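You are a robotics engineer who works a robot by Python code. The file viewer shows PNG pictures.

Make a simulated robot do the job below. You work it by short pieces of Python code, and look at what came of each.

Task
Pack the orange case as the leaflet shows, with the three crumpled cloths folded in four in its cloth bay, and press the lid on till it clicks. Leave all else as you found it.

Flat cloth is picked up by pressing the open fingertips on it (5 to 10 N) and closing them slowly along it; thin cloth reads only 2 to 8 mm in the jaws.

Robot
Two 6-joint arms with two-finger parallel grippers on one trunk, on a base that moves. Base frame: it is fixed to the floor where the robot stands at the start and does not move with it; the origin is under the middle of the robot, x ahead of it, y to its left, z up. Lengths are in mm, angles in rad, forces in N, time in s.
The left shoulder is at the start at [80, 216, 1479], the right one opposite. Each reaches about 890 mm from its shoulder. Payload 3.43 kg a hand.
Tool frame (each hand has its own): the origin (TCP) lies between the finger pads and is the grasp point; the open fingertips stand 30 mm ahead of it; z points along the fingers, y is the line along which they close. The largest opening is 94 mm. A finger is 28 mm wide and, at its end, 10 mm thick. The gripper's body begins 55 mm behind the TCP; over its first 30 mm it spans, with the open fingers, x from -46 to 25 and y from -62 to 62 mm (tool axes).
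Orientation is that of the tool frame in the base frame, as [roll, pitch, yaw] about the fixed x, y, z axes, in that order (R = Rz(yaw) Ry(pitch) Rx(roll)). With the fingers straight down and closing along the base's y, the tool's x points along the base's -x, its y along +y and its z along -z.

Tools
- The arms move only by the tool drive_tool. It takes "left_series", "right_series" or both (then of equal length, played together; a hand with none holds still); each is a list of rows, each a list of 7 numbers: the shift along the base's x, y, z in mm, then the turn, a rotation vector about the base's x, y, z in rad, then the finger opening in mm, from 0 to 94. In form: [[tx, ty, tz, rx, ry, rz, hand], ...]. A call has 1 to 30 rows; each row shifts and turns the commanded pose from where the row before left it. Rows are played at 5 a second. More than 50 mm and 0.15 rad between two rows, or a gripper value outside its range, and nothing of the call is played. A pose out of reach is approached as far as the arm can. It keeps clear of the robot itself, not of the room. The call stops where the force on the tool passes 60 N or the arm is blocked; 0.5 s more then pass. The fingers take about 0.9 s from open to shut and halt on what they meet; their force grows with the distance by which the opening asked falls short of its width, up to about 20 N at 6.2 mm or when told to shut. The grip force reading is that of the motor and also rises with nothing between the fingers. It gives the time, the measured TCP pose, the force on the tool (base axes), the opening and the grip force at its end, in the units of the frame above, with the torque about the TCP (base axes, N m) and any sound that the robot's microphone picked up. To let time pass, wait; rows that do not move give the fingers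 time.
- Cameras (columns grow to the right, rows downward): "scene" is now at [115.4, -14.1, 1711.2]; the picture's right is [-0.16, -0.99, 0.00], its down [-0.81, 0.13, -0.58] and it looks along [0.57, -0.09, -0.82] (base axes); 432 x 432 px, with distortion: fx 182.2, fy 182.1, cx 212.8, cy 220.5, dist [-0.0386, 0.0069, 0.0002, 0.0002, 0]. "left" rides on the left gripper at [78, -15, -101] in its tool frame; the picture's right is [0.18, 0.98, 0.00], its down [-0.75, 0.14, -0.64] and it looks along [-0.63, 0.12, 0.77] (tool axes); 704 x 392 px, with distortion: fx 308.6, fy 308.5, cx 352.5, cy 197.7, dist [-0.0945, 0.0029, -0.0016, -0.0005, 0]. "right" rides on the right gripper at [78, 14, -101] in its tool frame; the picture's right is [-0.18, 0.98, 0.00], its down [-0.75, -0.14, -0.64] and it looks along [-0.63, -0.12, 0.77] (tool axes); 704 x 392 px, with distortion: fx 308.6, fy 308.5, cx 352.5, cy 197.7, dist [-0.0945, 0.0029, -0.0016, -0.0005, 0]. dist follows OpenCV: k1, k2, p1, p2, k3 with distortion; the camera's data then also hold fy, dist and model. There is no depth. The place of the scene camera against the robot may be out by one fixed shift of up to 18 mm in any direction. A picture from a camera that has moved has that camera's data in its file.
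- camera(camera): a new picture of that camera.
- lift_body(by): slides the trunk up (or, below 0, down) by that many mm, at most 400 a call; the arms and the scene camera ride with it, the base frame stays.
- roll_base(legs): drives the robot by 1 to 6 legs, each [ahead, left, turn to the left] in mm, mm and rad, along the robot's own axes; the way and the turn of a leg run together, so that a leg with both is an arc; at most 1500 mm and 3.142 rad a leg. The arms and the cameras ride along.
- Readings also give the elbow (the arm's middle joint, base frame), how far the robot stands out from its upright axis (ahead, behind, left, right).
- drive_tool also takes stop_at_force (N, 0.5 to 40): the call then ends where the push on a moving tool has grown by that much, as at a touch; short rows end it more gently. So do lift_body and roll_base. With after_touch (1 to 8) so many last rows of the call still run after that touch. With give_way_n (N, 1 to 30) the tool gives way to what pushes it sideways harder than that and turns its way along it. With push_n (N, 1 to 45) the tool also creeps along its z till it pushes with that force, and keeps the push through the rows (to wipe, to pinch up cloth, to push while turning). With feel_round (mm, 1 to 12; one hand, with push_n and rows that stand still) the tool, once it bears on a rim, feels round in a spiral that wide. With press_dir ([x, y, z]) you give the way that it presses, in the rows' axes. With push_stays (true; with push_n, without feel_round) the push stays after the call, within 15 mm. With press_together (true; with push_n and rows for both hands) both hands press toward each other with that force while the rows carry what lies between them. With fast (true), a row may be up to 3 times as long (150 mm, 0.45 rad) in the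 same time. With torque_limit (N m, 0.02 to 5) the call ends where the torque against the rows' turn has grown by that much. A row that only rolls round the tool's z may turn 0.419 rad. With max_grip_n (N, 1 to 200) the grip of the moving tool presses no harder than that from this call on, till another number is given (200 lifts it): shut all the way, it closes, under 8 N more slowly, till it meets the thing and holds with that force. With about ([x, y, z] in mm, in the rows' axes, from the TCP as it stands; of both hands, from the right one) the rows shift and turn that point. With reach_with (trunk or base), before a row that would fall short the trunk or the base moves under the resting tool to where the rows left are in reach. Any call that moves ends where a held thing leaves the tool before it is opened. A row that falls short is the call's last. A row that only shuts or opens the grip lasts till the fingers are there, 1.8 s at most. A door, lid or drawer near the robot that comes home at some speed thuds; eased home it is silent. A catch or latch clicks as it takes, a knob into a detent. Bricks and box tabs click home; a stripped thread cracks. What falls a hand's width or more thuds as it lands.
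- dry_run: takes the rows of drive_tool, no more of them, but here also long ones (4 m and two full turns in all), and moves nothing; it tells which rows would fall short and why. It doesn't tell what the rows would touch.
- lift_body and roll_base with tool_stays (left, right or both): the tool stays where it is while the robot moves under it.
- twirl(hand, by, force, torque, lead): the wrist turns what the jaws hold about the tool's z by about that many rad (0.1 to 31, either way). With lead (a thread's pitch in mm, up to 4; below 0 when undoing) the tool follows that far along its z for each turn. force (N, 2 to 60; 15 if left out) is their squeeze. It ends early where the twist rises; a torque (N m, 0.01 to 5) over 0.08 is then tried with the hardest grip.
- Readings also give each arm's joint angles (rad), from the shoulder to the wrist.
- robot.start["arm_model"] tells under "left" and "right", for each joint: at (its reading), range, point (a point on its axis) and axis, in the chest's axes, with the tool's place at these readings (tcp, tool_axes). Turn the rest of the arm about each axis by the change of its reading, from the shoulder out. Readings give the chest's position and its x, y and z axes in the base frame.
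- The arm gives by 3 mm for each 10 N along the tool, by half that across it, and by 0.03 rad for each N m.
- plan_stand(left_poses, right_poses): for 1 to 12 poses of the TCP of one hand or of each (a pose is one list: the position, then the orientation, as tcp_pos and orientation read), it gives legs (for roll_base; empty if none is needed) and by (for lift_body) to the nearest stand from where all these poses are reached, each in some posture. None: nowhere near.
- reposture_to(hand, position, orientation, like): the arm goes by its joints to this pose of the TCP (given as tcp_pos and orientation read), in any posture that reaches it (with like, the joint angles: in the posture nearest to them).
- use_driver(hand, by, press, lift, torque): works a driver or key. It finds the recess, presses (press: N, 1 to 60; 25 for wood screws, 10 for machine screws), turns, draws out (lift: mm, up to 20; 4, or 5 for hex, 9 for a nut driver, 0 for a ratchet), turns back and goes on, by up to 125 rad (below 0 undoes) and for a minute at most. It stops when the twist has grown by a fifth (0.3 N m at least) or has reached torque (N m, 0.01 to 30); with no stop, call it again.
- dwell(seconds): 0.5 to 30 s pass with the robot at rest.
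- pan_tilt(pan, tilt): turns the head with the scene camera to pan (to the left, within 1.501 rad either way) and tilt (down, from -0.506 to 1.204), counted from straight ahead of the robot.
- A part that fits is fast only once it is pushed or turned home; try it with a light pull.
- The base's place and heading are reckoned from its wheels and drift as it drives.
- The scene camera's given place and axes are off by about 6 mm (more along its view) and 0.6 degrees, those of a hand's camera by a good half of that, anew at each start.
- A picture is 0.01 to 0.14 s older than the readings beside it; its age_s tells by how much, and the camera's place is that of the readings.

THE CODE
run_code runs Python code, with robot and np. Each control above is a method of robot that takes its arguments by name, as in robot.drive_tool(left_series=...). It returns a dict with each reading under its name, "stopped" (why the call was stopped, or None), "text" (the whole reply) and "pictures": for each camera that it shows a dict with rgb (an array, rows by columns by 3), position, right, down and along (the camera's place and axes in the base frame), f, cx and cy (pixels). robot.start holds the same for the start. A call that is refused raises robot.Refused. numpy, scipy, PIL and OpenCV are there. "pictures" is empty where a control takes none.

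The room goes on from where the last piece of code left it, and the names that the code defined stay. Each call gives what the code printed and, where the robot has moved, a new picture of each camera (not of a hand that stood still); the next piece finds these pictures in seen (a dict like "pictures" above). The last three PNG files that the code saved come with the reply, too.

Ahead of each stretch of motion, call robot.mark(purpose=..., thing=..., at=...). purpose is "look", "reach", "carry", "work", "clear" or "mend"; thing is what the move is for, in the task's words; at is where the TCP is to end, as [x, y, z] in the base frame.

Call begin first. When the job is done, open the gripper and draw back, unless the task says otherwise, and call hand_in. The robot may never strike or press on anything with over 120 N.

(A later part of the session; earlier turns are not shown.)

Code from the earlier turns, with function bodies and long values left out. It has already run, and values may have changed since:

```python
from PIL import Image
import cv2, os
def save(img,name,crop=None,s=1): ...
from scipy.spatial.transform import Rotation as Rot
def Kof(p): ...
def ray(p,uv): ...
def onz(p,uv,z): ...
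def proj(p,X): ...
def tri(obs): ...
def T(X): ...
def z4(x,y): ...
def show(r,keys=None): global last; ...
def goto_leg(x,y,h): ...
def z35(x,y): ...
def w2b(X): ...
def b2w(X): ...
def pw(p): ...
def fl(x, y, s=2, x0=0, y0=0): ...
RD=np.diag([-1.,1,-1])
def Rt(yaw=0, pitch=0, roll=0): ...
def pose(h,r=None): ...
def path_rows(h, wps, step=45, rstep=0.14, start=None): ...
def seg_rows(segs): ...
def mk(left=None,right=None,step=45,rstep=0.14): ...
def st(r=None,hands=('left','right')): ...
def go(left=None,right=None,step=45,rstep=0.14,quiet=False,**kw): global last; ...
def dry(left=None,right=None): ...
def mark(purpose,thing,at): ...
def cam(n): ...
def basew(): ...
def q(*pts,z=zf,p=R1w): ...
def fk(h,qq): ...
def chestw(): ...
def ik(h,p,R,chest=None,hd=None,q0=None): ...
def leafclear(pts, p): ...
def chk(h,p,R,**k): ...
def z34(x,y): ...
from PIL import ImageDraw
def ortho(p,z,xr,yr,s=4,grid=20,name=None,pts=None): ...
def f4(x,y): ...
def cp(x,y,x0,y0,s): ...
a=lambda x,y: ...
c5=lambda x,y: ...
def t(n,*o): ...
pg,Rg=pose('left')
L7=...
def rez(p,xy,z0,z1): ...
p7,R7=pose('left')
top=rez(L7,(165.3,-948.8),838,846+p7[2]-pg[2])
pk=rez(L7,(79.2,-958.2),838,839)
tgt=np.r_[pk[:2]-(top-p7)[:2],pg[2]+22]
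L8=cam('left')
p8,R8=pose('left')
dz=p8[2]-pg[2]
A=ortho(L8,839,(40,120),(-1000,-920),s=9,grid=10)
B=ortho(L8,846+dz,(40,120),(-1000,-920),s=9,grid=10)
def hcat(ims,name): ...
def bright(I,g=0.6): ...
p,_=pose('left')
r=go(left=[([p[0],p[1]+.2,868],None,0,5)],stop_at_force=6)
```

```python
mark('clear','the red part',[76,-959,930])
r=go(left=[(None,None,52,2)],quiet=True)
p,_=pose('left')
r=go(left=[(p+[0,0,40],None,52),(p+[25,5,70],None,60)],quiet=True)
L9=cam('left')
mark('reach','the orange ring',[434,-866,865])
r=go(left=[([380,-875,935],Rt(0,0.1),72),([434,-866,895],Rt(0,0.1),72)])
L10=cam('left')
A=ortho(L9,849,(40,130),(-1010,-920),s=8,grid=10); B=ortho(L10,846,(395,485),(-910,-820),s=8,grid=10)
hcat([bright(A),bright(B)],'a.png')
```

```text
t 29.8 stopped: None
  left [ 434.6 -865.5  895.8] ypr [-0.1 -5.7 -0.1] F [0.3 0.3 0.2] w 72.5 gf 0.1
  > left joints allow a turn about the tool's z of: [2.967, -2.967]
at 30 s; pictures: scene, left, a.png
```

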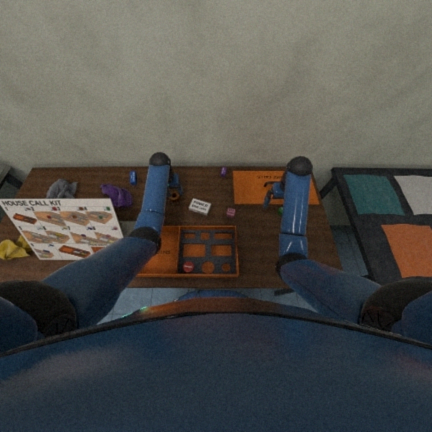

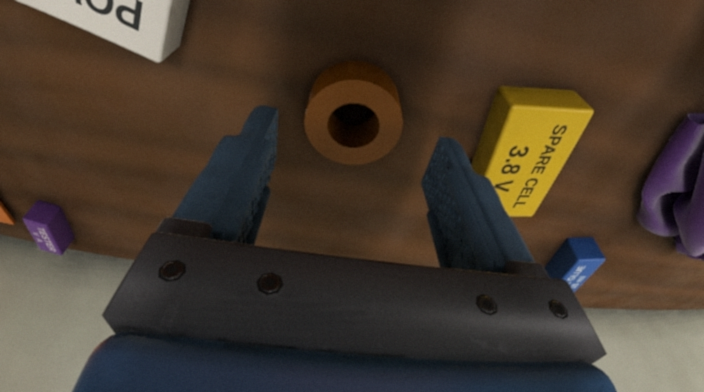

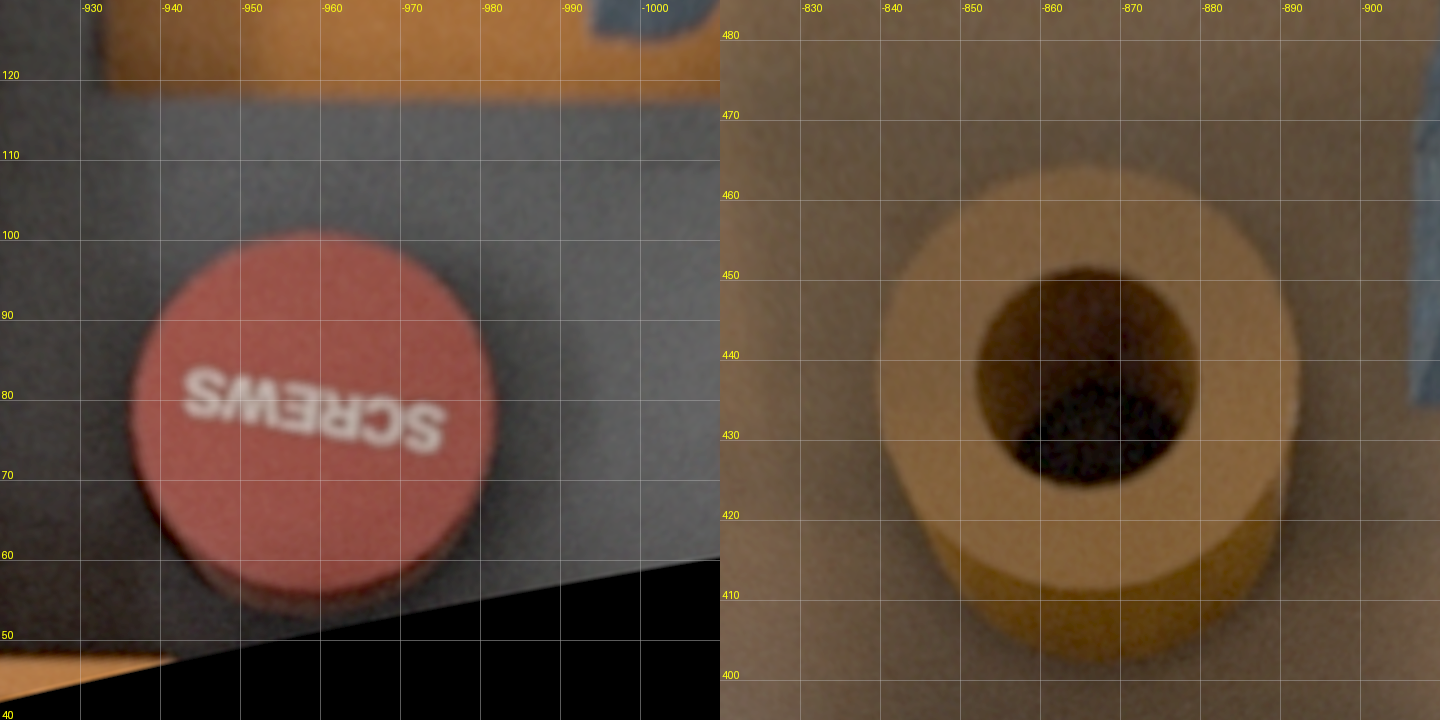

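```python
r=go(left=[([434.6,-867,866.5],Rt(0,0.1),72,2)],quiet=True)
r=go(left=[(None,None,0)],max_grip_n=12)
pg,Rg=pose('left'); off=np.array([437.9-pg[0],1.0])
if r['left_grip_width']>45:
    tgt=np.r_[np.array([78.5,-1040.4])-off,pg[2]+21]
    mark('carry','the orange ring',tgt-[0,0,18])
    r=go(left=[(pg+[-10,0,40],None,0),(pg+[-60,-25,65],None,0),([120,-1025,932],None,0),(tgt+[5,0,25],None,0),(tgt,None,0,2)])
    L8=cam('left'); p8,R8=pose('left'); dz=p8[2]-pg[2]
    A=ortho(L8,839,(40,130),(-1130,-1000),s=6,grid=10); B=ortho(L8,846+dz,(40,130),(-1085,-995),s=8,grid=10)
    hcat([bright(A),bright(B)],'a.png')
```

```text
t 32.2 stopped: None
  left [ 434.5 -868.1  865.9] ypr [-0.1 -5.7 -0.1] F [-0.1  0.  -0.4] w 49.9 gf 11.5
  > left joints allow a turn about the tool's z of: [2.967, -2.967]
t 35.4 stopped: None
  left [   75.2 -1041.5   886.8] ypr [-0.  -5.7 -0.1] F [0.1 0.7 0. ] w 49.8 gf 11.4
  > left joints allow a turn about the tool's z of: [3.84, -2.094]
at 35 s; pictures: scene, left, a.png
```

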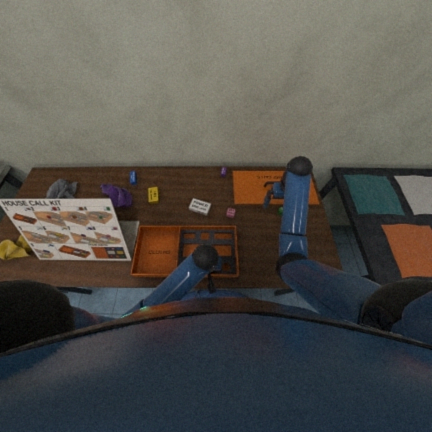

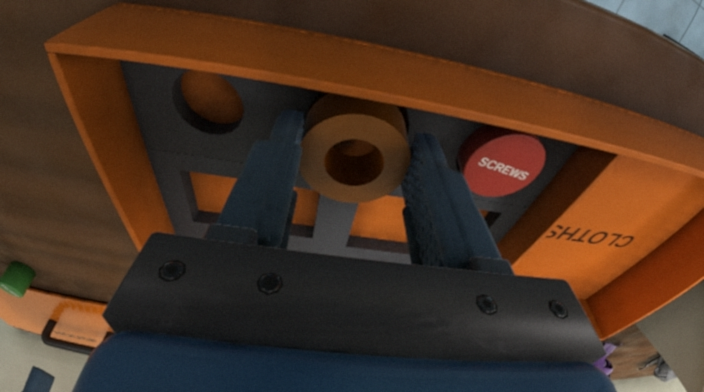

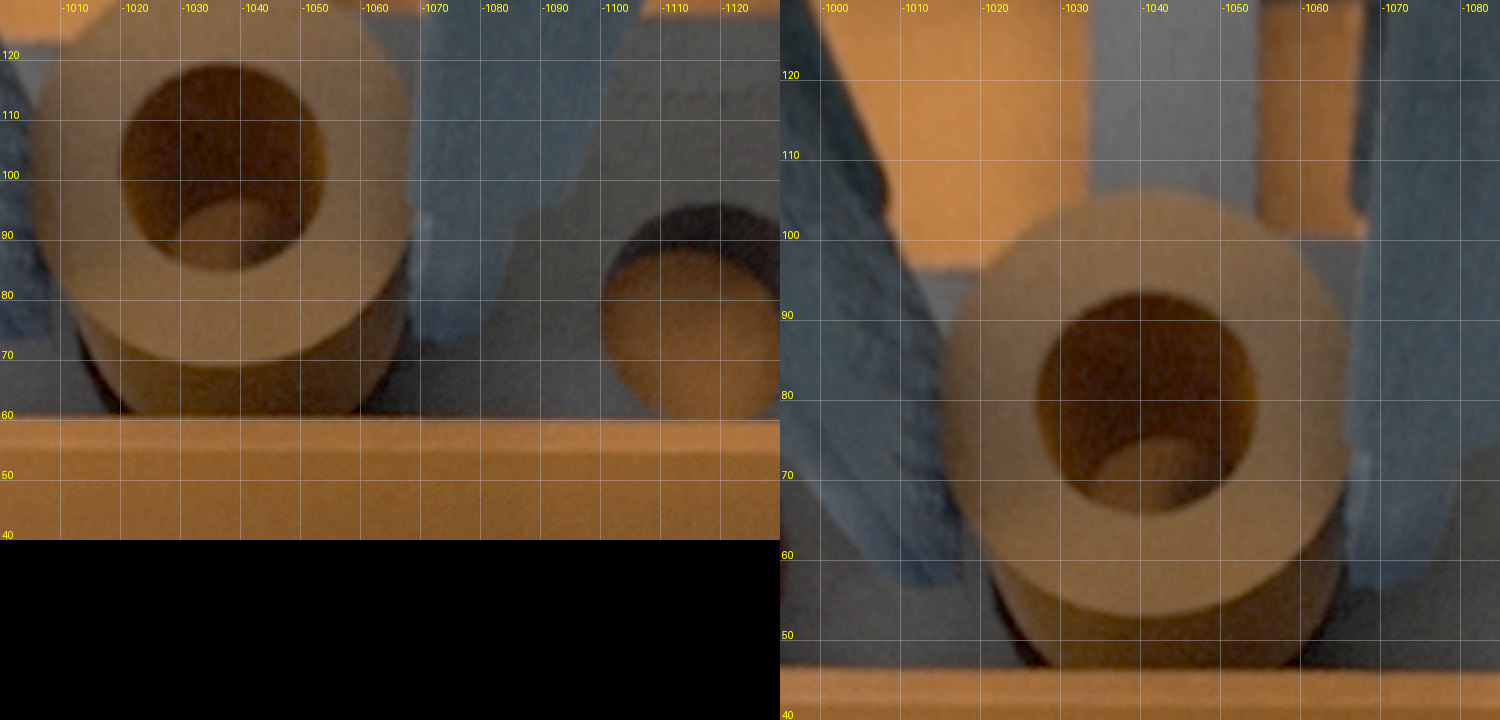

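```python
p,_=pose('left')
r=go(left=[([p[0]-1.6,p[1]+.4,884],None,0,1),([p[0]-1.6,p[1]+.4,869],None,0,4)],stop_at_force=6)
p,_=pose('left')
if p[2]<873:
    mark('clear','the orange ring',[105,-1030,940])
    r=go(left=[(None,None,60,2),(p+[0,0,40],None,60),(p+[30,10,70],None,70)],quiet=True)
    L11=cam('left')
    mark('reach','the green part',[344,-1398,866])
    r=go(left=[([330,-960,965],Rt(0,0.1),80)],right=[([343,-1397,900],Rt(0,0.1),56)])
    R5=cam('right'); L12=cam('left')
    A=ortho(L11,839,(40,260),(-1170,-910),s=3.3,grid=10); B=ortho(R5,846,(305,395),(-1443,-1353),s=7,grid=10)
    hcat([bright(A),bright(B)],'a.png')
```

```text
t 36.7 stopped: None
  left [   73.6 -1040.8   869.7] ypr [-0.1 -5.7 -0.1] F [-0.7  0.7  0.1] w 49.8 gf 12.1
  > left joints allow a turn about the tool's z of: [3.84, -2.094]
t 40.4 stopped: None
  left [ 330.8 -959.7  965.1] ypr [-0.1 -5.8  0.3] F [-0.3  0.9 -0.1] w 79.8 gf 0.0
  right [  342.9 -1397.4   899.6] ypr [-0.1 -5.8 -0. ] F [-2.2  1.   0. ] w 56.0 gf 0.0
  > left joints allow a turn about the tool's z of: [3.142, -2.618]
  > right joints allow a turn about the tool's z of: [3.142, -2.618]
at 40 s; pictures: scene, right, left, a.png
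```

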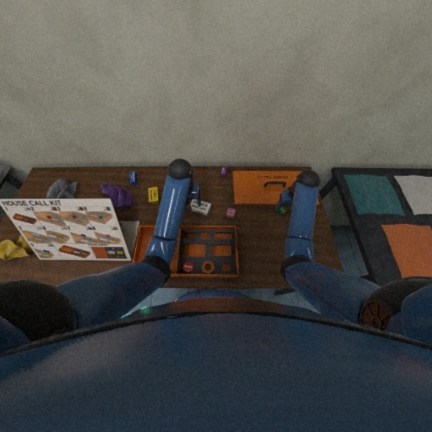

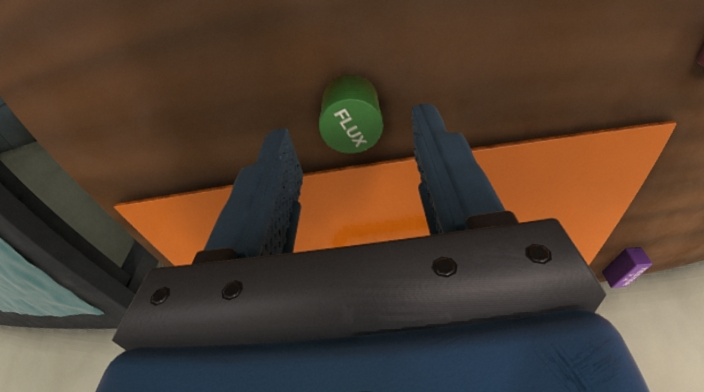

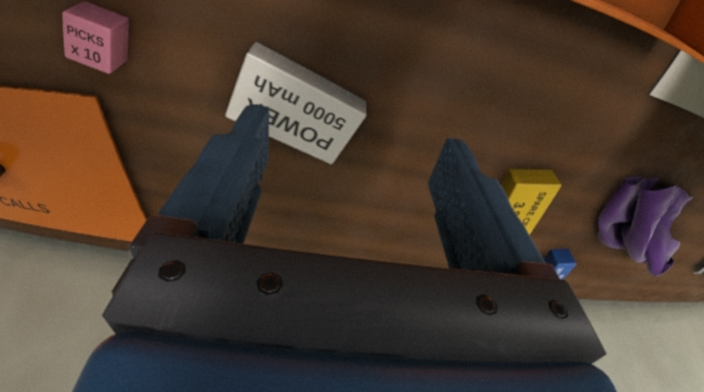

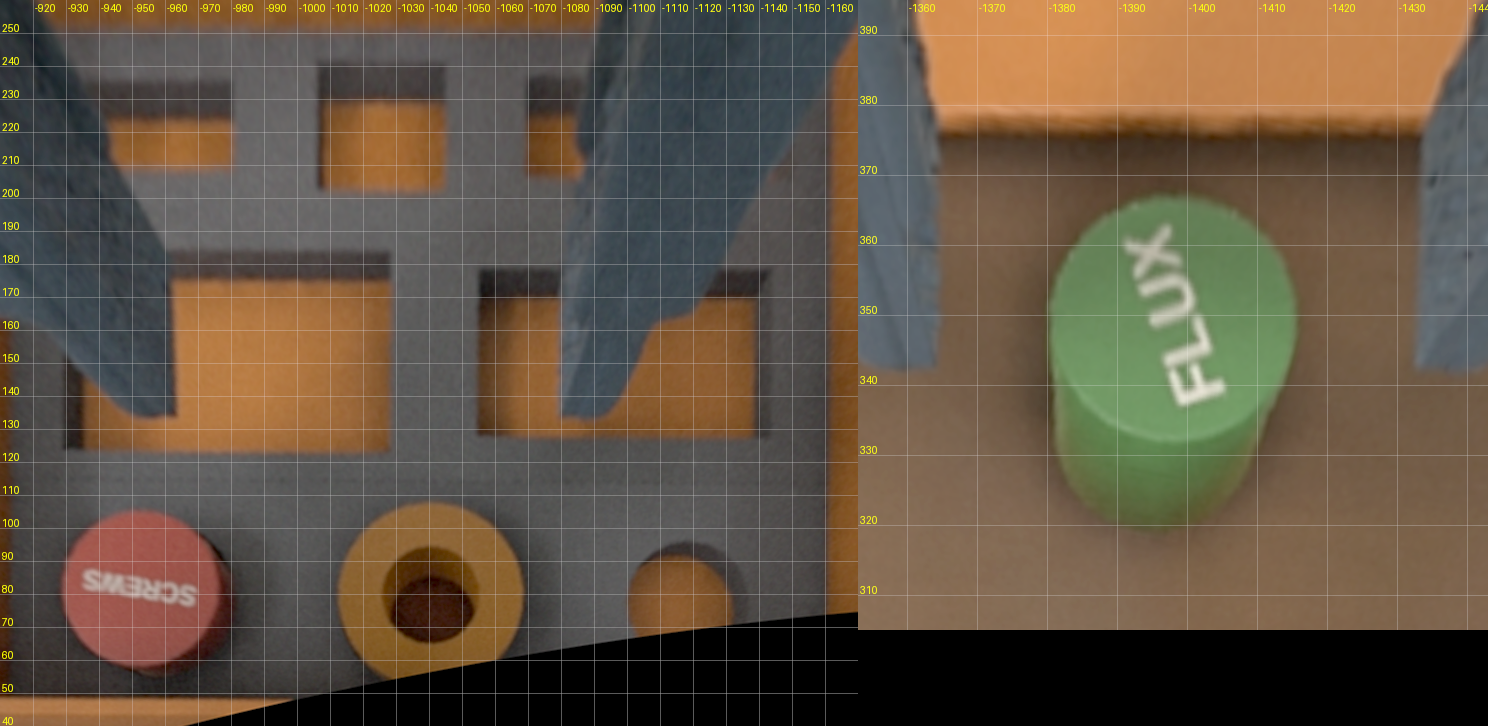

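```python
print(R5['position'],rez(R5,(349.6,-1398),846,852))
r=go(right=[([343.5,-1398.3,869],Rt(0,0.1),56,2)],quiet=True)
r=go(right=[(None,None,0)],max_grip_n=12)
pg,Rg=pose('right')
if r['right_grip_width']>28:
    mark('carry','the green part',[75,-1119,872])
    r=go(right=[(pg+[-10,5,40],None,0),(pg+[-60,60,65],None,0),([120,-1150,935],None,0),([80,-1119,925],None,0)])
    R6=cam('right'); p8,R8=pose('right'); dz=p8[2]-pg[2]
    A=ortho(R6,839,(40,190),(-1170,-1020),s=5,grid=10); B=ortho(R6,852+dz,(40,130),(-1165,-1075),s=8,grid=10)
    hcat([bright(A),bright(B)],'a.png')
```

```text
[  256.5 -1382.1   992.1] [  345.8 -1397.3   852. ]
t 42.7 stopped: None
  right [  343.8 -1397.9   868.9] ypr [-0.1 -5.7 -0. ] F [-0.7  0.9  0.5] w 32.8 gf 10.5
  > right joints allow a turn about the tool's z of: [3.142, -2.618]
t 45.3 stopped: None
  right [   79.7 -1118.8   925.3] ypr [-0.1 -5.7 -0.1] F [-0.2 -0.  -0.3] w 32.8 gf 11.1
  > right joints allow a turn about the tool's z of: [2.269, -3.665]
at 45 s; pictures: scene, right, a.png
```

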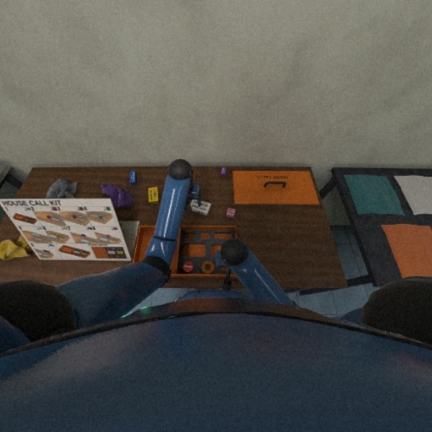

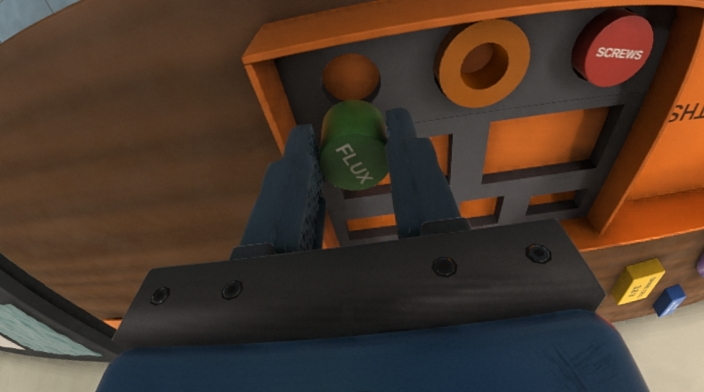

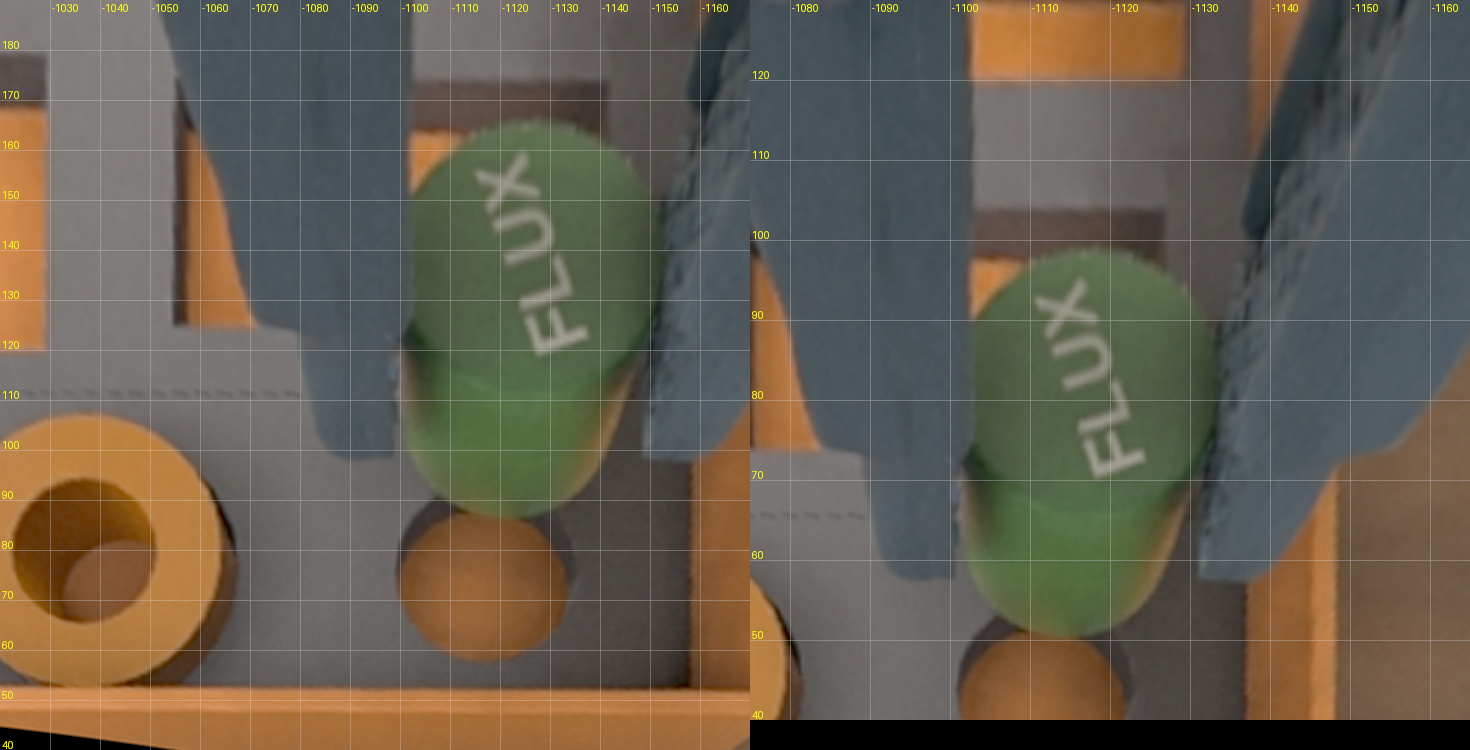

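```python
r=go(right=[([73.3,-1118.6,900],None,0),([73.3,-1118.6,889],None,0)])
p,_=pose('right')
r=go(right=[([73.3,-1118.6,886],None,0),([73.3,-1118.6,872],None,0,4)],stop_at_force=6)
```

```text
t 46.3 stopped: None
  right [   73.1 -1119.    888.9] ypr [-0.1 -5.7 -0.1] F [-0.2  1.8  1.5] w 32.8 gf 10.2
  > right joints allow a turn about the tool's z of: [2.094, -3.665]
t 47.6 stopped: None
  right [   73.6 -1117.9   872.9] ypr [-0.1 -5.8 -0. ] F [-0.7  0.9  3.4] w 32.8 gf 10.6
  > right joints allow a turn about the tool's z of: [2.094, -3.665]
at 48 s; pictures: scene, right
```

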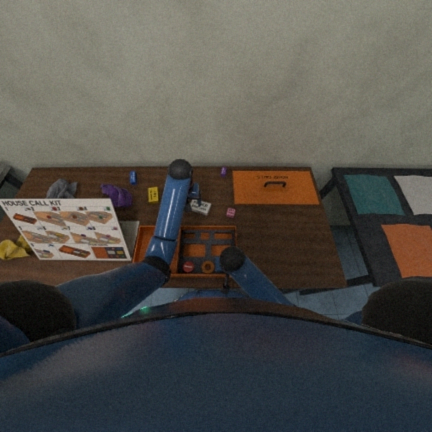

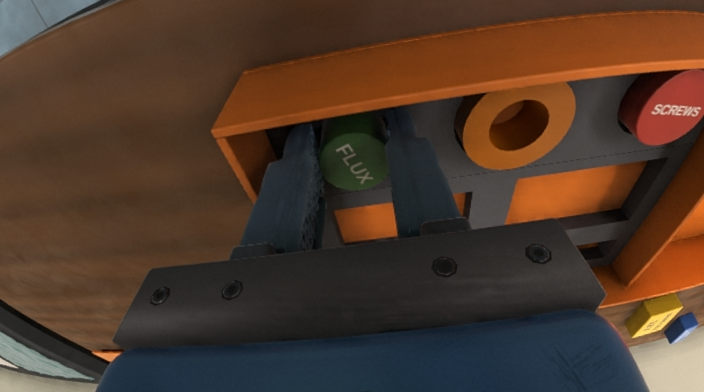

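```python
def Rq(yaw=0,pitch=0,roll=0): return (Rot.from_euler('z',yaw)*Rot.from_euler('y',-pitch)*Rot.from_euler('x',roll)).as_matrix()@RD
D=np.radians
p,_=pose('right')
mark('clear','the green part',[130,-1200,940])
r=go(right=[(None,None,42,2),(p+[0,0,40],None,42),(p+[30,0,65],None,50)],quiet=True)
R7=cam('right')
mark('reach','the white part',[374.6,-999.3,866])
r=go(right=[([300,-1290,950],Rq(0,0.1),56)],left=[([374.6,-1000.3,897],Rq(D(69.4)),80)])
L13=cam('left')
A=ortho(R7,835.5,(40,260),(-1170,-910),s=3,grid=10); B=ortho(L13,846,(315,435),(-1060,-940),s=6,grid=10)
hcat([bright(A),bright(B)],'a.png')
```

```text
t 52.1 stopped: None
  left [  375.1 -1000.2   896.3] ypr [69.8  0.1 -0.2] F [ 0.4 -0.4 -0.2] w 79.8 gf 0.1
  right [  300.2 -1289.3   950.6] ypr [ 0.4 -5.6  0.1] F [-2.3  1.4 -0.3] w 55.8 gf 0.1
  > left joints allow a turn about the tool's z of: [4.363, -1.396]
  > right joints allow a turn about the tool's z of: [2.967, -2.967]
at 52 s; pictures: scene, right, left, a.png
```

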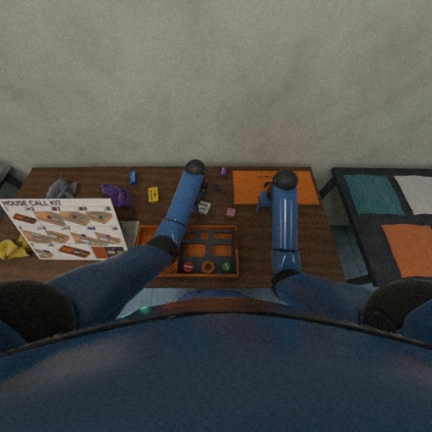

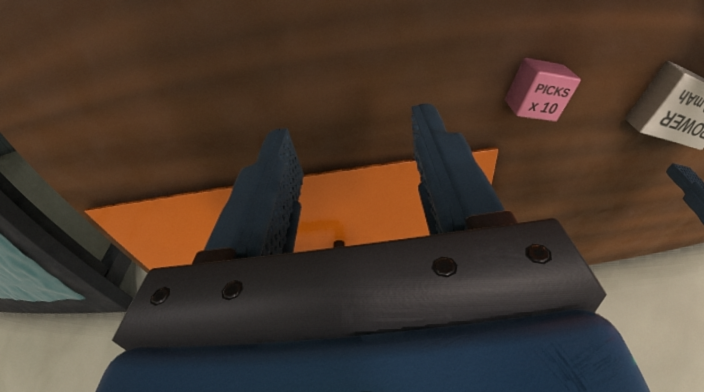

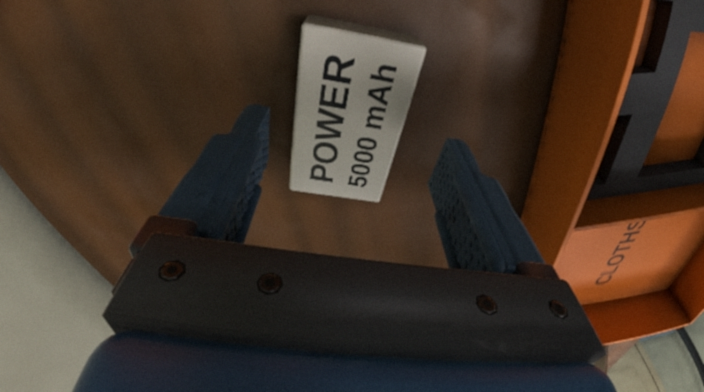

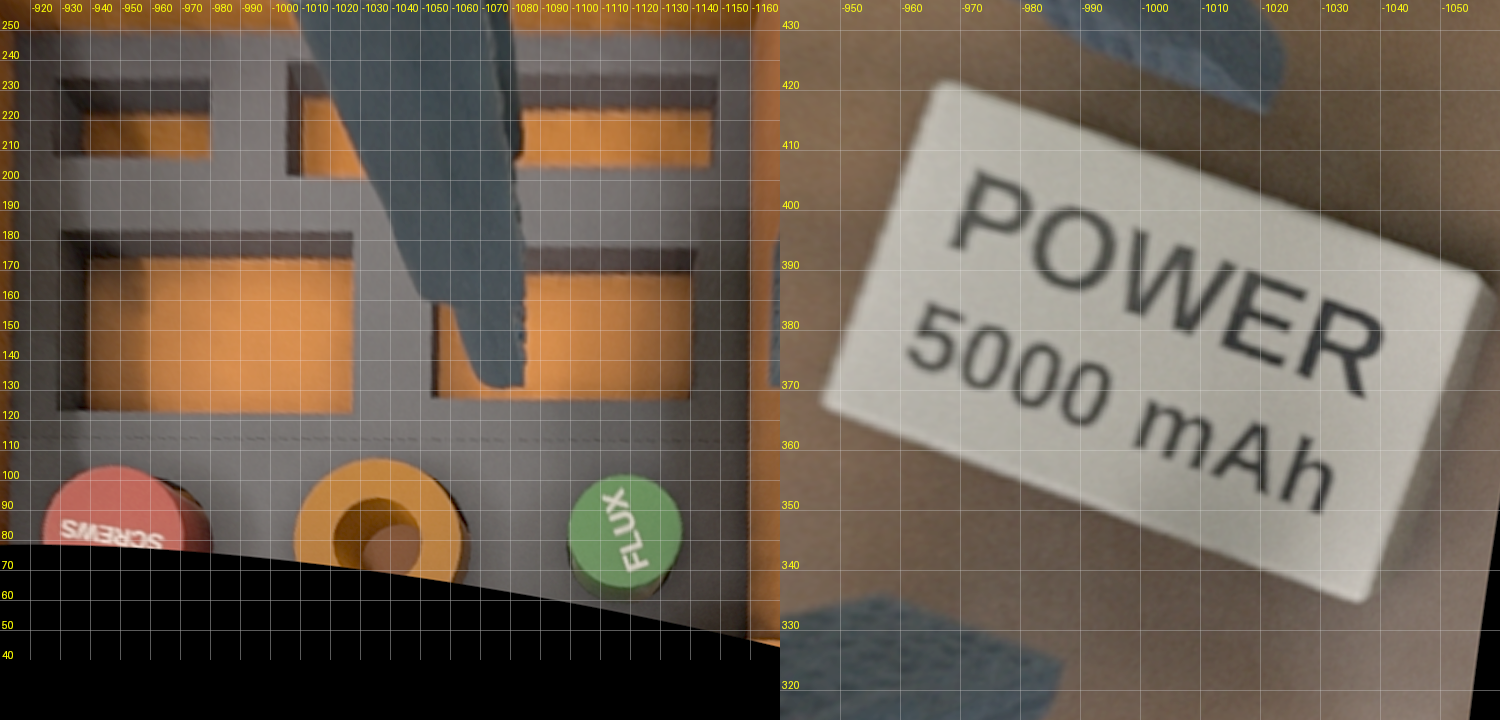

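```python
r=go(left=[([378.6,-1001.5,866],Rq(D(70.1)),80,2)],quiet=True)
r=go(left=[(None,None,0)],max_grip_n=17)
pg,Rg=pose('left')
if r['left_grip_width']>50:
    mark('carry','the white part',[153.5,-978.6,870])
    r=go(left=[(pg+[-5,0,40],None,0),(pg+[-50,5,65],Rq(D(75)),0),([200,-980,932],Rq(D(87)),0),([154,-978.6,915],Rq(D(90)),0)])
    L8=cam('left'); p8,R8=pose('left'); dz=p8[2]-pg[2]
    A=ortho(L8,839,(95,215),(-1050,-920),s=6,grid=10); B=ortho(L8,846+dz,(95,215),(-1040,-920),s=6,grid=10)
    hcat([bright(A),bright(B)],'a.png')
```

```text
t 54.0 stopped: None
  left [  378.8 -1001.8   865.5] ypr [70.2 -0.2 -0.2] F [ 0.3 -0.   1.2] w 57.8 gf 14.4
  > left joints allow a turn about the tool's z of: [4.538, -1.396]
t 56.2 stopped: None
  left [ 154.2 -978.7  915.8] ypr [89.5  0.1  0.1] F [-0.6  0.7 -0.8] w 57.6 gf 15.8
  > left joints allow a turn about the tool's z of: [4.887, -0.873]
at 56 s; pictures: scene, left, a.png
```

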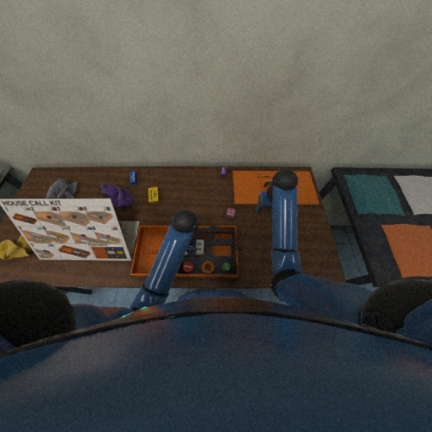

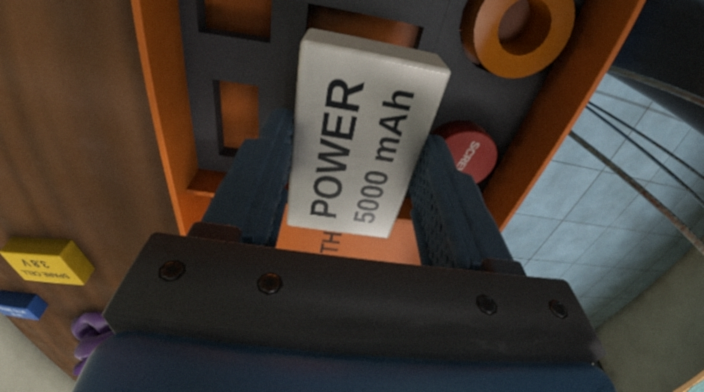

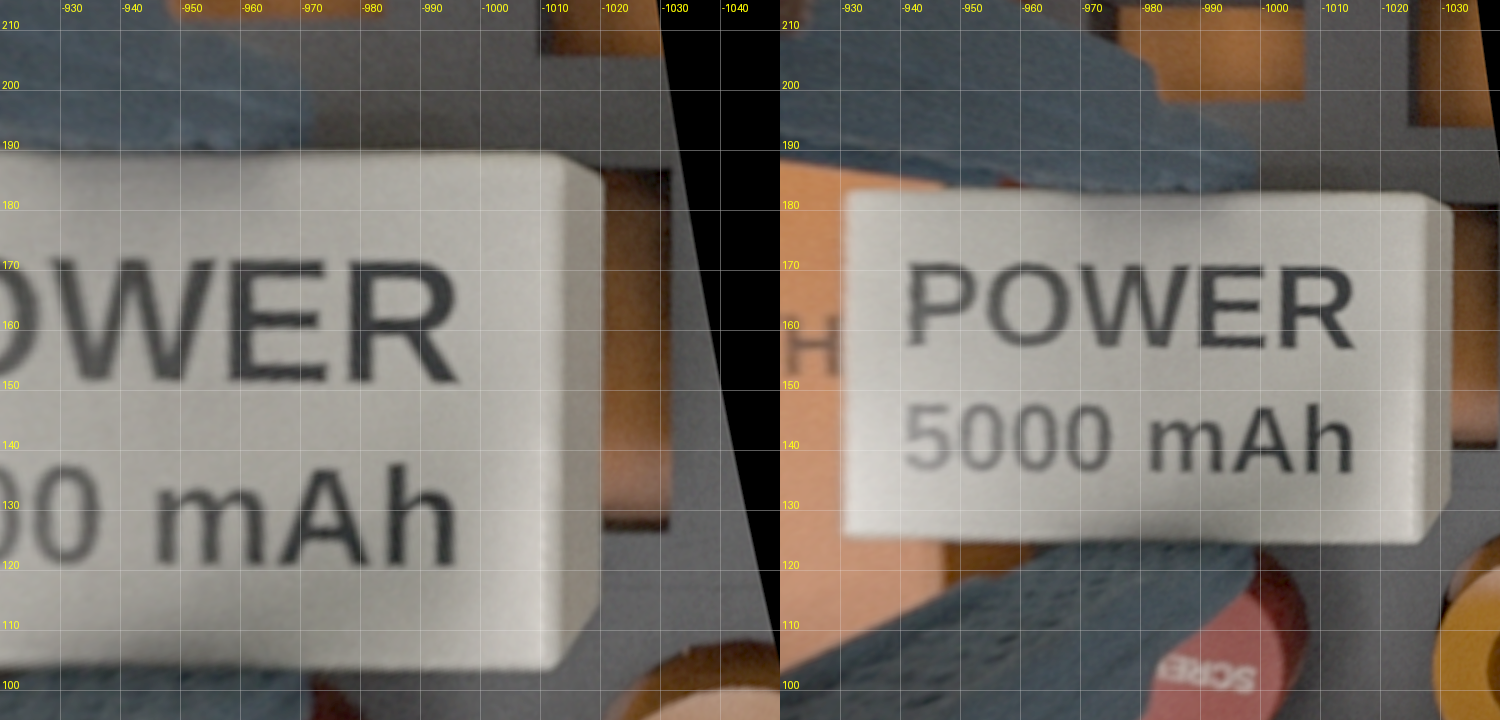

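```python
r=go(left=[([156.8,-982.1,898],None,0),([156.8,-982.1,885],None,0)])
L8=cam('left'); p8,R8=pose('left'); dz=p8[2]-pg[2]
A=ortho(L8,839,(115,195),(-1045,-985),s=10,grid=5); B=ortho(L8,824+dz,(115,195),(-1045,-985),s=10,grid=5)
hcat([bright(A),bright(B)],'a.png')
```

```text
t 57.1 stopped: None
  left [ 156.2 -982.   884.6] ypr [89.5  0.1  0.1] F [ 0.3  0.3 -1.1] w 57.6 gf 15.0
  > left joints allow a turn about the tool's z of: [4.887, -0.873]
at 57 s; pictures: scene, left, a.png
```

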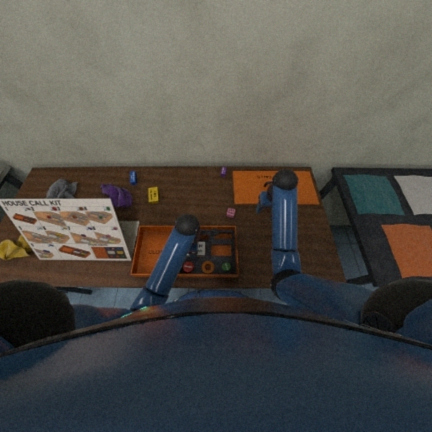

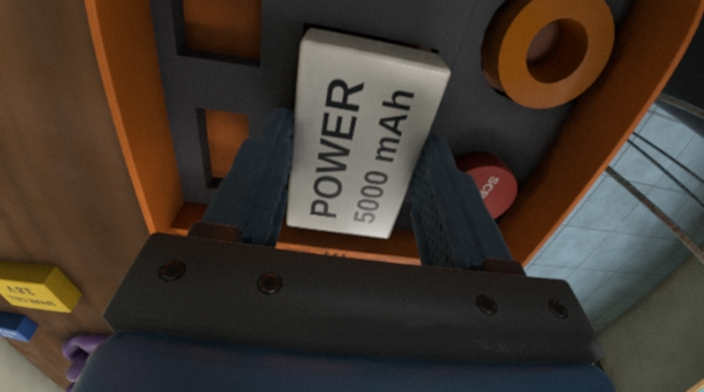

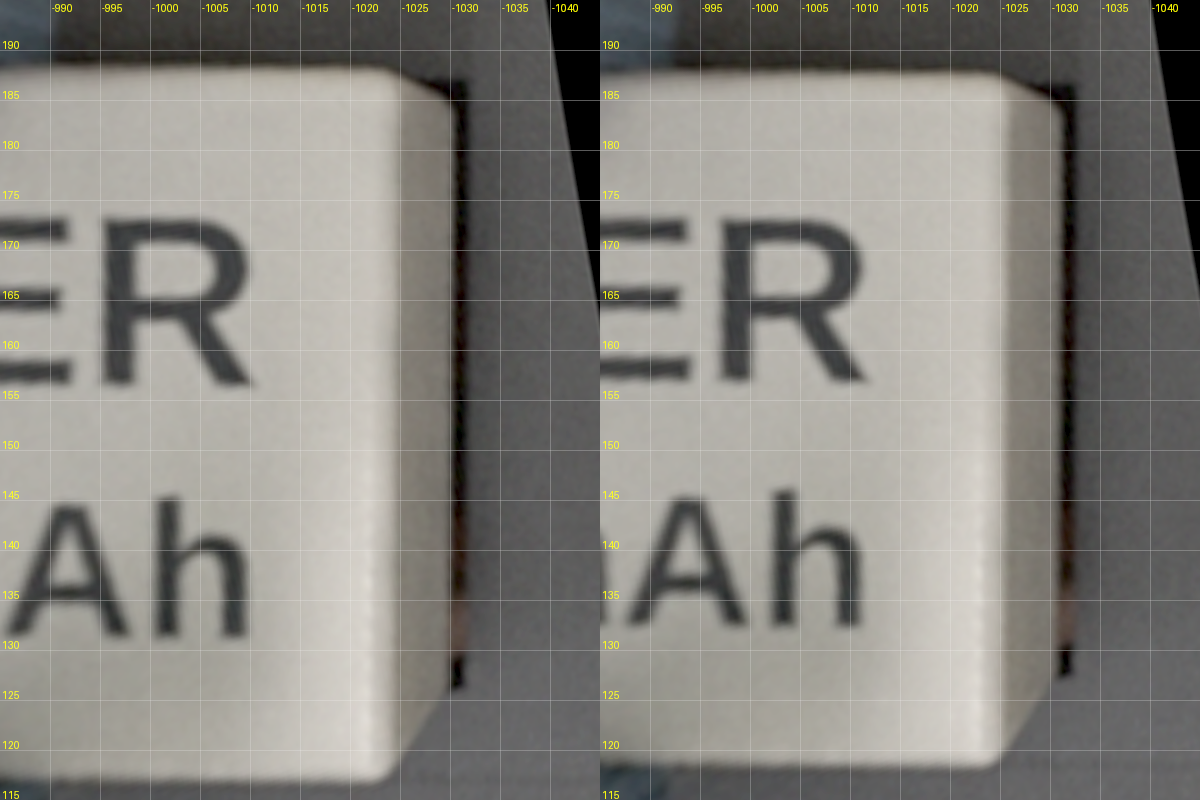

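```python
chk('left',[446,-757,866],Rq(D(10),0)); chk('left',[446,-757,900],Rq(D(10),0)); chk('left',[350,-800,940],Rq(D(30),0)); chk('left',[153,-1099,915],Rq(D(90),0))
r=go(left=[([156.9,-981.8,882],None,0),([156.9,-981.8,869],None,0,4)],stop_at_force=6)
p,_=pose('left')
if p[2]<872.5:
    mark('clear','the white part',[157,-982,930])
    r=go(left=[(None,None,66,2),(p+[0,0,35],None,66),(p+[15,0,60],None,72)],quiet=True)
    L14=cam('left')
    mark('reach','the yellow part',[447,-757,866])
    r=go(left=[([400,-800,935],Rq(D(22)),70),([448,-757.5,897],Rq(D(10)),70)])
    L15=cam('left')
    A=ortho(L14,839,(40,260),(-1060,-900),s=3.3,grid=10); B=ortho(L15,845,(386,506),(-817,-697),s=6,grid=10)
    hcat([bright(A),bright(B)],'a.png')
```

```text
left [ 446 -757  866] err 0.0 [0.17, 0.67, 0.0, 0.8, -0.0, -1.47, 0.01] elbow [ 138.  -809.1 1139.2] leaf 72
left [ 446 -757  900] err 0.0 [0.17, 0.65, 0.0, 0.95, -0.0, -1.6, 0.01] elbow [ 132.  -810.2 1133.4] leaf 74
left [ 350 -800  940] err 0.0 [0.11, 0.34, 0.0, 1.58, -0.0, -1.92, 0.41] elbow [  41.1 -834.5 1069.9] leaf 97
left [  153 -1099   915] err 0.0 [-0.75, 0.05, 0.0, 1.89, 0.0, -1.94, 2.32] elbow [ -73.6 -888.6 1039.1] leaf 319
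t 58.6 stopped: None
  left [ 157.  -981.6  869.7] ypr [89.6  0.   0. ] F [ 0.1  0.3 -0.1] w 57.6 gf 16.1
  > left joints allow a turn about the tool's z of: [4.887, -0.873]
t 63.5 stopped: None
  left [ 447.6 -757.5  897.1] ypr [10.5 -0.2 -0. ] F [ 0.1  0.3 -0.2] w 71.6 gf 0.0
  > left joints allow a turn about the tool's z of: [2.967, -2.967]
at 64 s; pictures: scene, left, a.png
```

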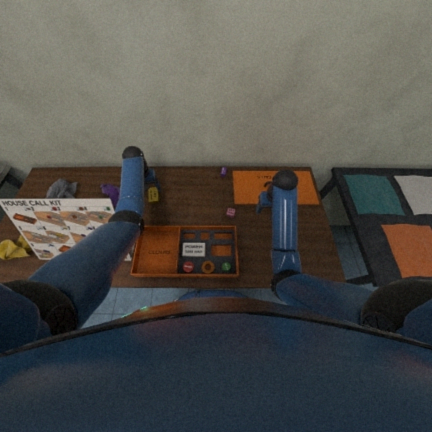

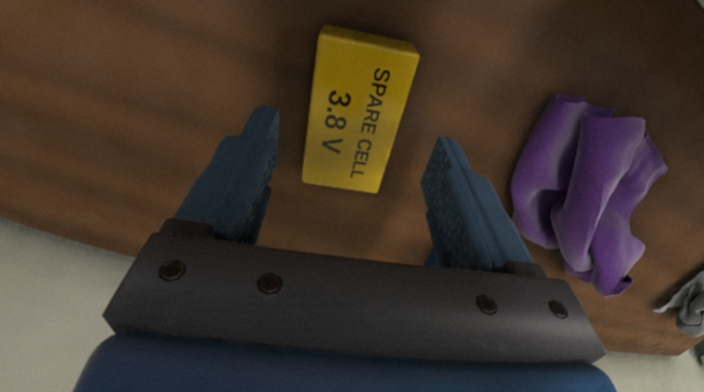

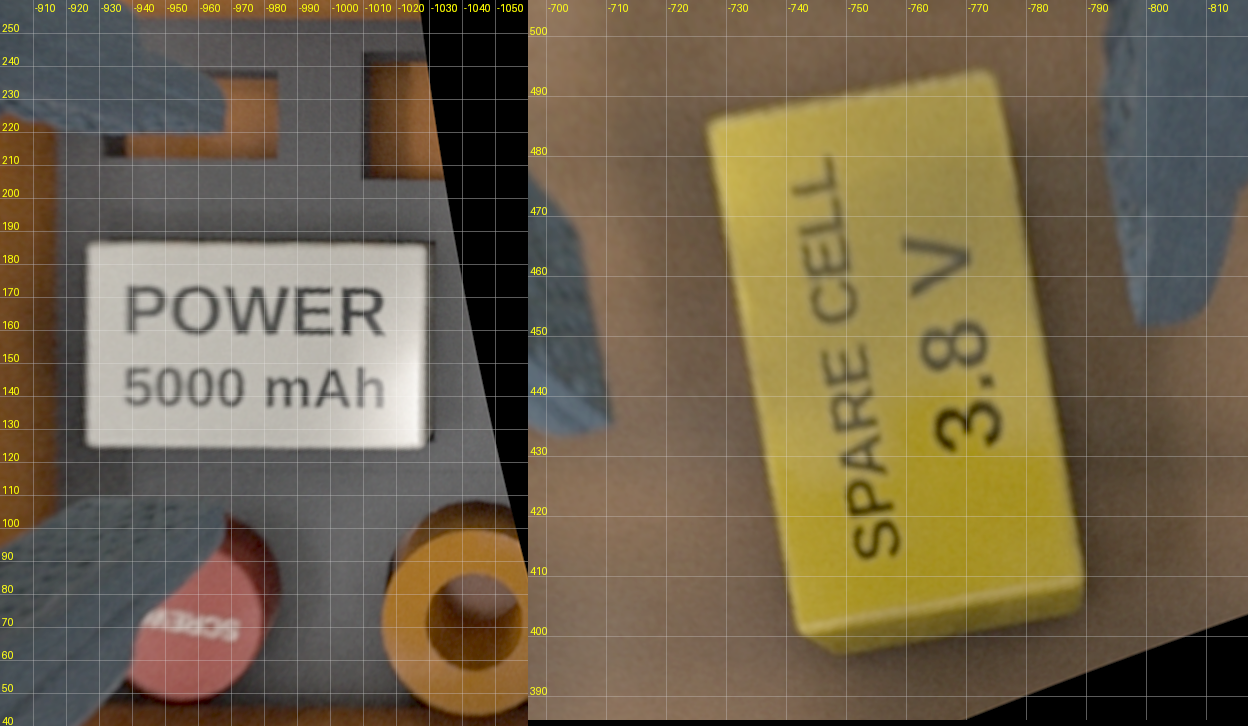

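```python
r=go(left=[([447.3,-758.4,866],Rq(D(10.1)),70,2)],quiet=True)
r=go(left=[(None,None,0)],max_grip_n=15)
pg,Rg=pose('left')
a_=(np.array([447.2,-758.2])-pg[:2])@np.array([np.cos(D(10)),np.sin(D(10))]); print(a_)
if r['left_grip_width']>40:
    tgt=np.array([156.0,-1102.6-a_,885])
    mark('carry','the yellow part',tgt-[0,0,15])
    r=go(left=[(pg+[-5,-5,40],None,0),(pg+[-45,-60,65],Rq(D(22)),0),([190,-1075,930],Rq(D(82)),0),(tgt+[0,0,22],Rq(D(89.6)),0),(tgt,None,0,2)])
    L8=cam('left'); p8,R8=pose('left'); dz=p8[2]-pg[2]
    A=ortho(L8,839,(115,195),(-1160,-1100),s=10,grid=5); B=ortho(L8,824+dz,(115,195),(-1160,-1100),s=10,grid=5)
    hcat([bright(A),bright(B)],'a.png')
```

```text
t 66.0 stopped: None
  left [ 447.7 -758.5  865.9] ypr [ 9.9  0.3 -0.1] F [-0.7 -0.5  0.5] w 47.3 gf 13.6
  > left joints allow a turn about the tool's z of: [2.967, -2.967]
-0.4604683986091768
t 69.6 stopped: None
  left [  155.6 -1101.5   884.7] ypr [89.6 -0.   0.4] F [ 0.   0.1 -0.6] w 47.3 gf 13.8
  > left joints allow a turn about the tool's z of: [5.236, -0.698]
at 70 s; pictures: scene, left, a.png
```

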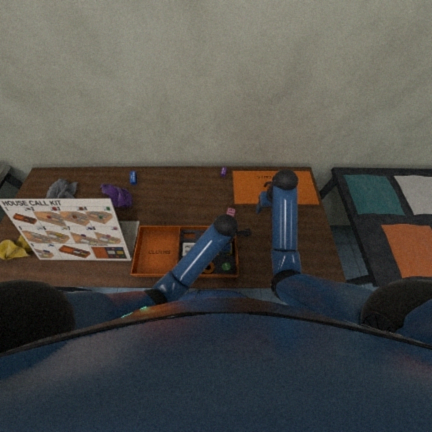

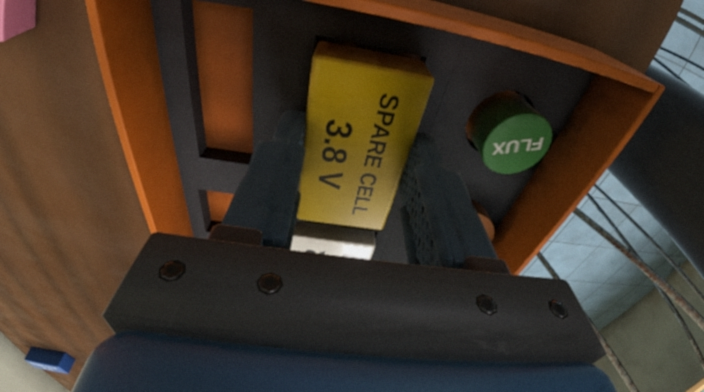

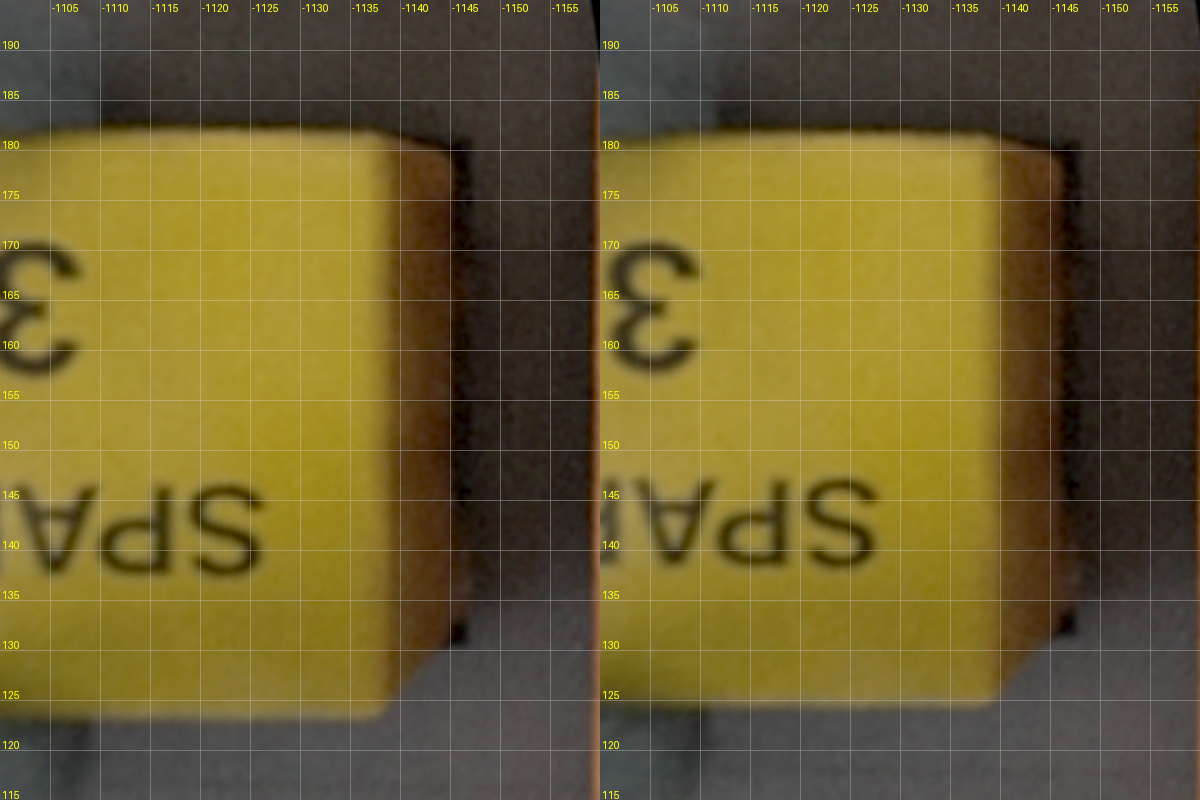

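```python
r=go(left=[([155.7,-1101.5,882],None,0),([155.7,-1101.5,869.3],None,0,4)],stop_at_force=6)
def totool(p,P_,R_):
    q=dict(p); q['position']=R_.T@(p['position']-P_)
    for k in ('right','down','along'): q[k]=R_.T@p[k]
    return q
LT=totool(L7,p7,R7 if isinstance(R7,np.ndarray) else None) if False else None
Lt=totool(L8,p8,R8)
# view of the fingers on the plane tool x=+14: rows = tool z, columns = tool y
zs=np.arange(-50,36,1/10); ys=np.arange(-70,70,1/10)
Z,Y=np.meshgrid(zs,ys,indexing='ij'); uv=proj(Lt,np.stack([np.full_like(Z,14),Y,Z],-1).reshape(-1,3)).reshape(*Z.shape,2).astype(np.float32)
I=bright(Image.fromarray(cv2.remap(L15['rgb'],uv[...,0],uv[...,1],cv2.INTER_CUBIC))); d=ImageDraw.Draw(I,'RGBA')
for z in range(-50,36,10): d.line([(0,(z+50)*10),(1400,(z+50)*10)],fill=(255,255,255,60)); d.text((2,(z+50)*10),str(z),fill=(255,255,0))
for y in range(-70,70,10): d.line([((y+70)*10,0),((y+70)*10,860)],fill=(255,255,255,60)); d.text(((y+70)*10,2),str(y),fill=(255,255,0))
I.save('a.png')
ortho(L8,873,(200,290),(-1170,-1050),s=7,grid=5,name='b.png')
for cz in (1400,1350,1300):
  for pt in (0.4,0.55,0.7):
    print(cz,pt,end=' '); chk('right',np.array([598,-1124,838])-30*Rq(D(-10),pt)[:,2]+[0,0,14*np.sin(pt)],Rq(D(-10),pt),chest=[-194,-1067,cz])
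```

```text
t 71.5 stopped: stopped in row 5 (left hand): the force on the tool changed by as much as was asked; the commanded pose now lies on the row's line, as far along as the tool got
  left [  156.2 -1102.5   870.2] ypr [89.6  0.   0.3] F [0.2 0.1 1.9] w 47.2 gf 13.8
  > left joints allow a turn about the tool's z of: [5.236, -0.698]
  > stopped in row 5 (left hand): the force on the tool changed by as much as was asked; the commanded pose now lies on the row's line, as far along as the tool got
1400 0.4 right [  586.5 -1122.    871.1] err 39.0 [-0.27, 0.96, 0.0, 0.22, -0.22, -0.73, 0.56] elbow [  193.1 -1198.5  1223.7] leaf 447
1400 0.55 right [  582.6 -1121.3   870.9] err 25.1 [-0.29, 0.94, 0.0, 0.22, -0.37, -0.63, 0.69] elbow [  186.4 -1193.3  1215. ] leaf 436
1400 0.7 right [  579.  -1120.6   870. ] err 15.1 [-0.31, 0.9, 0.0, 0.22, -0.59, -0.53, 0.9] elbow [  178.  -1188.6  1204.2] leaf 426
1350 0.4 right [  586.5 -1122.    871.1] err 19.9 [-0.27, 1.04, 0.0, 0.22, -0.21, -0.84, 0.55] elbow [  204.3 -1194.3  1197.1] leaf 446
1350 0.55 right [  582.6 -1121.3   870.9] err 4.3 [-0.29, 1.01, 0.0, 0.22, -0.35, -0.75, 0.67] elbow [  198.1 -1187.9  1188.4] leaf 433
1350 0.7 right [  579.  -1120.6   870. ] err 0.0 [-0.32, 0.82, 0.0, 0.54, -0.45, -0.77, 0.72] elbow [  161.3 -1192.1  1129.9] leaf 424
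1300 0.4 right [  586.5 -1122.    871.1] err 4.3 [-0.27, 1.11, 0.0, 0.22, -0.2, -0.96, 0.53] elbow [  214.2 -1190.7  1172.4] leaf 444
1300 0.55 right [  582.6 -1121.3   870.9] err 0.0 [-0.3, 0.88, 0.0, 0.65, -0.28, -1.04, 0.55] elbow [  175.2 -1194.5  1097.3] leaf 435
1300 0.7 right [  579.  -1120.6   870. ] err 0.0 [-0.32, 0.75, 0.0, 0.83, -0.38, -0.97, 0.61] elbow [  146.9 -1196.9  1061.1] leaf 427
at 71 s; pictures: scene, left, a.png, b.png
```

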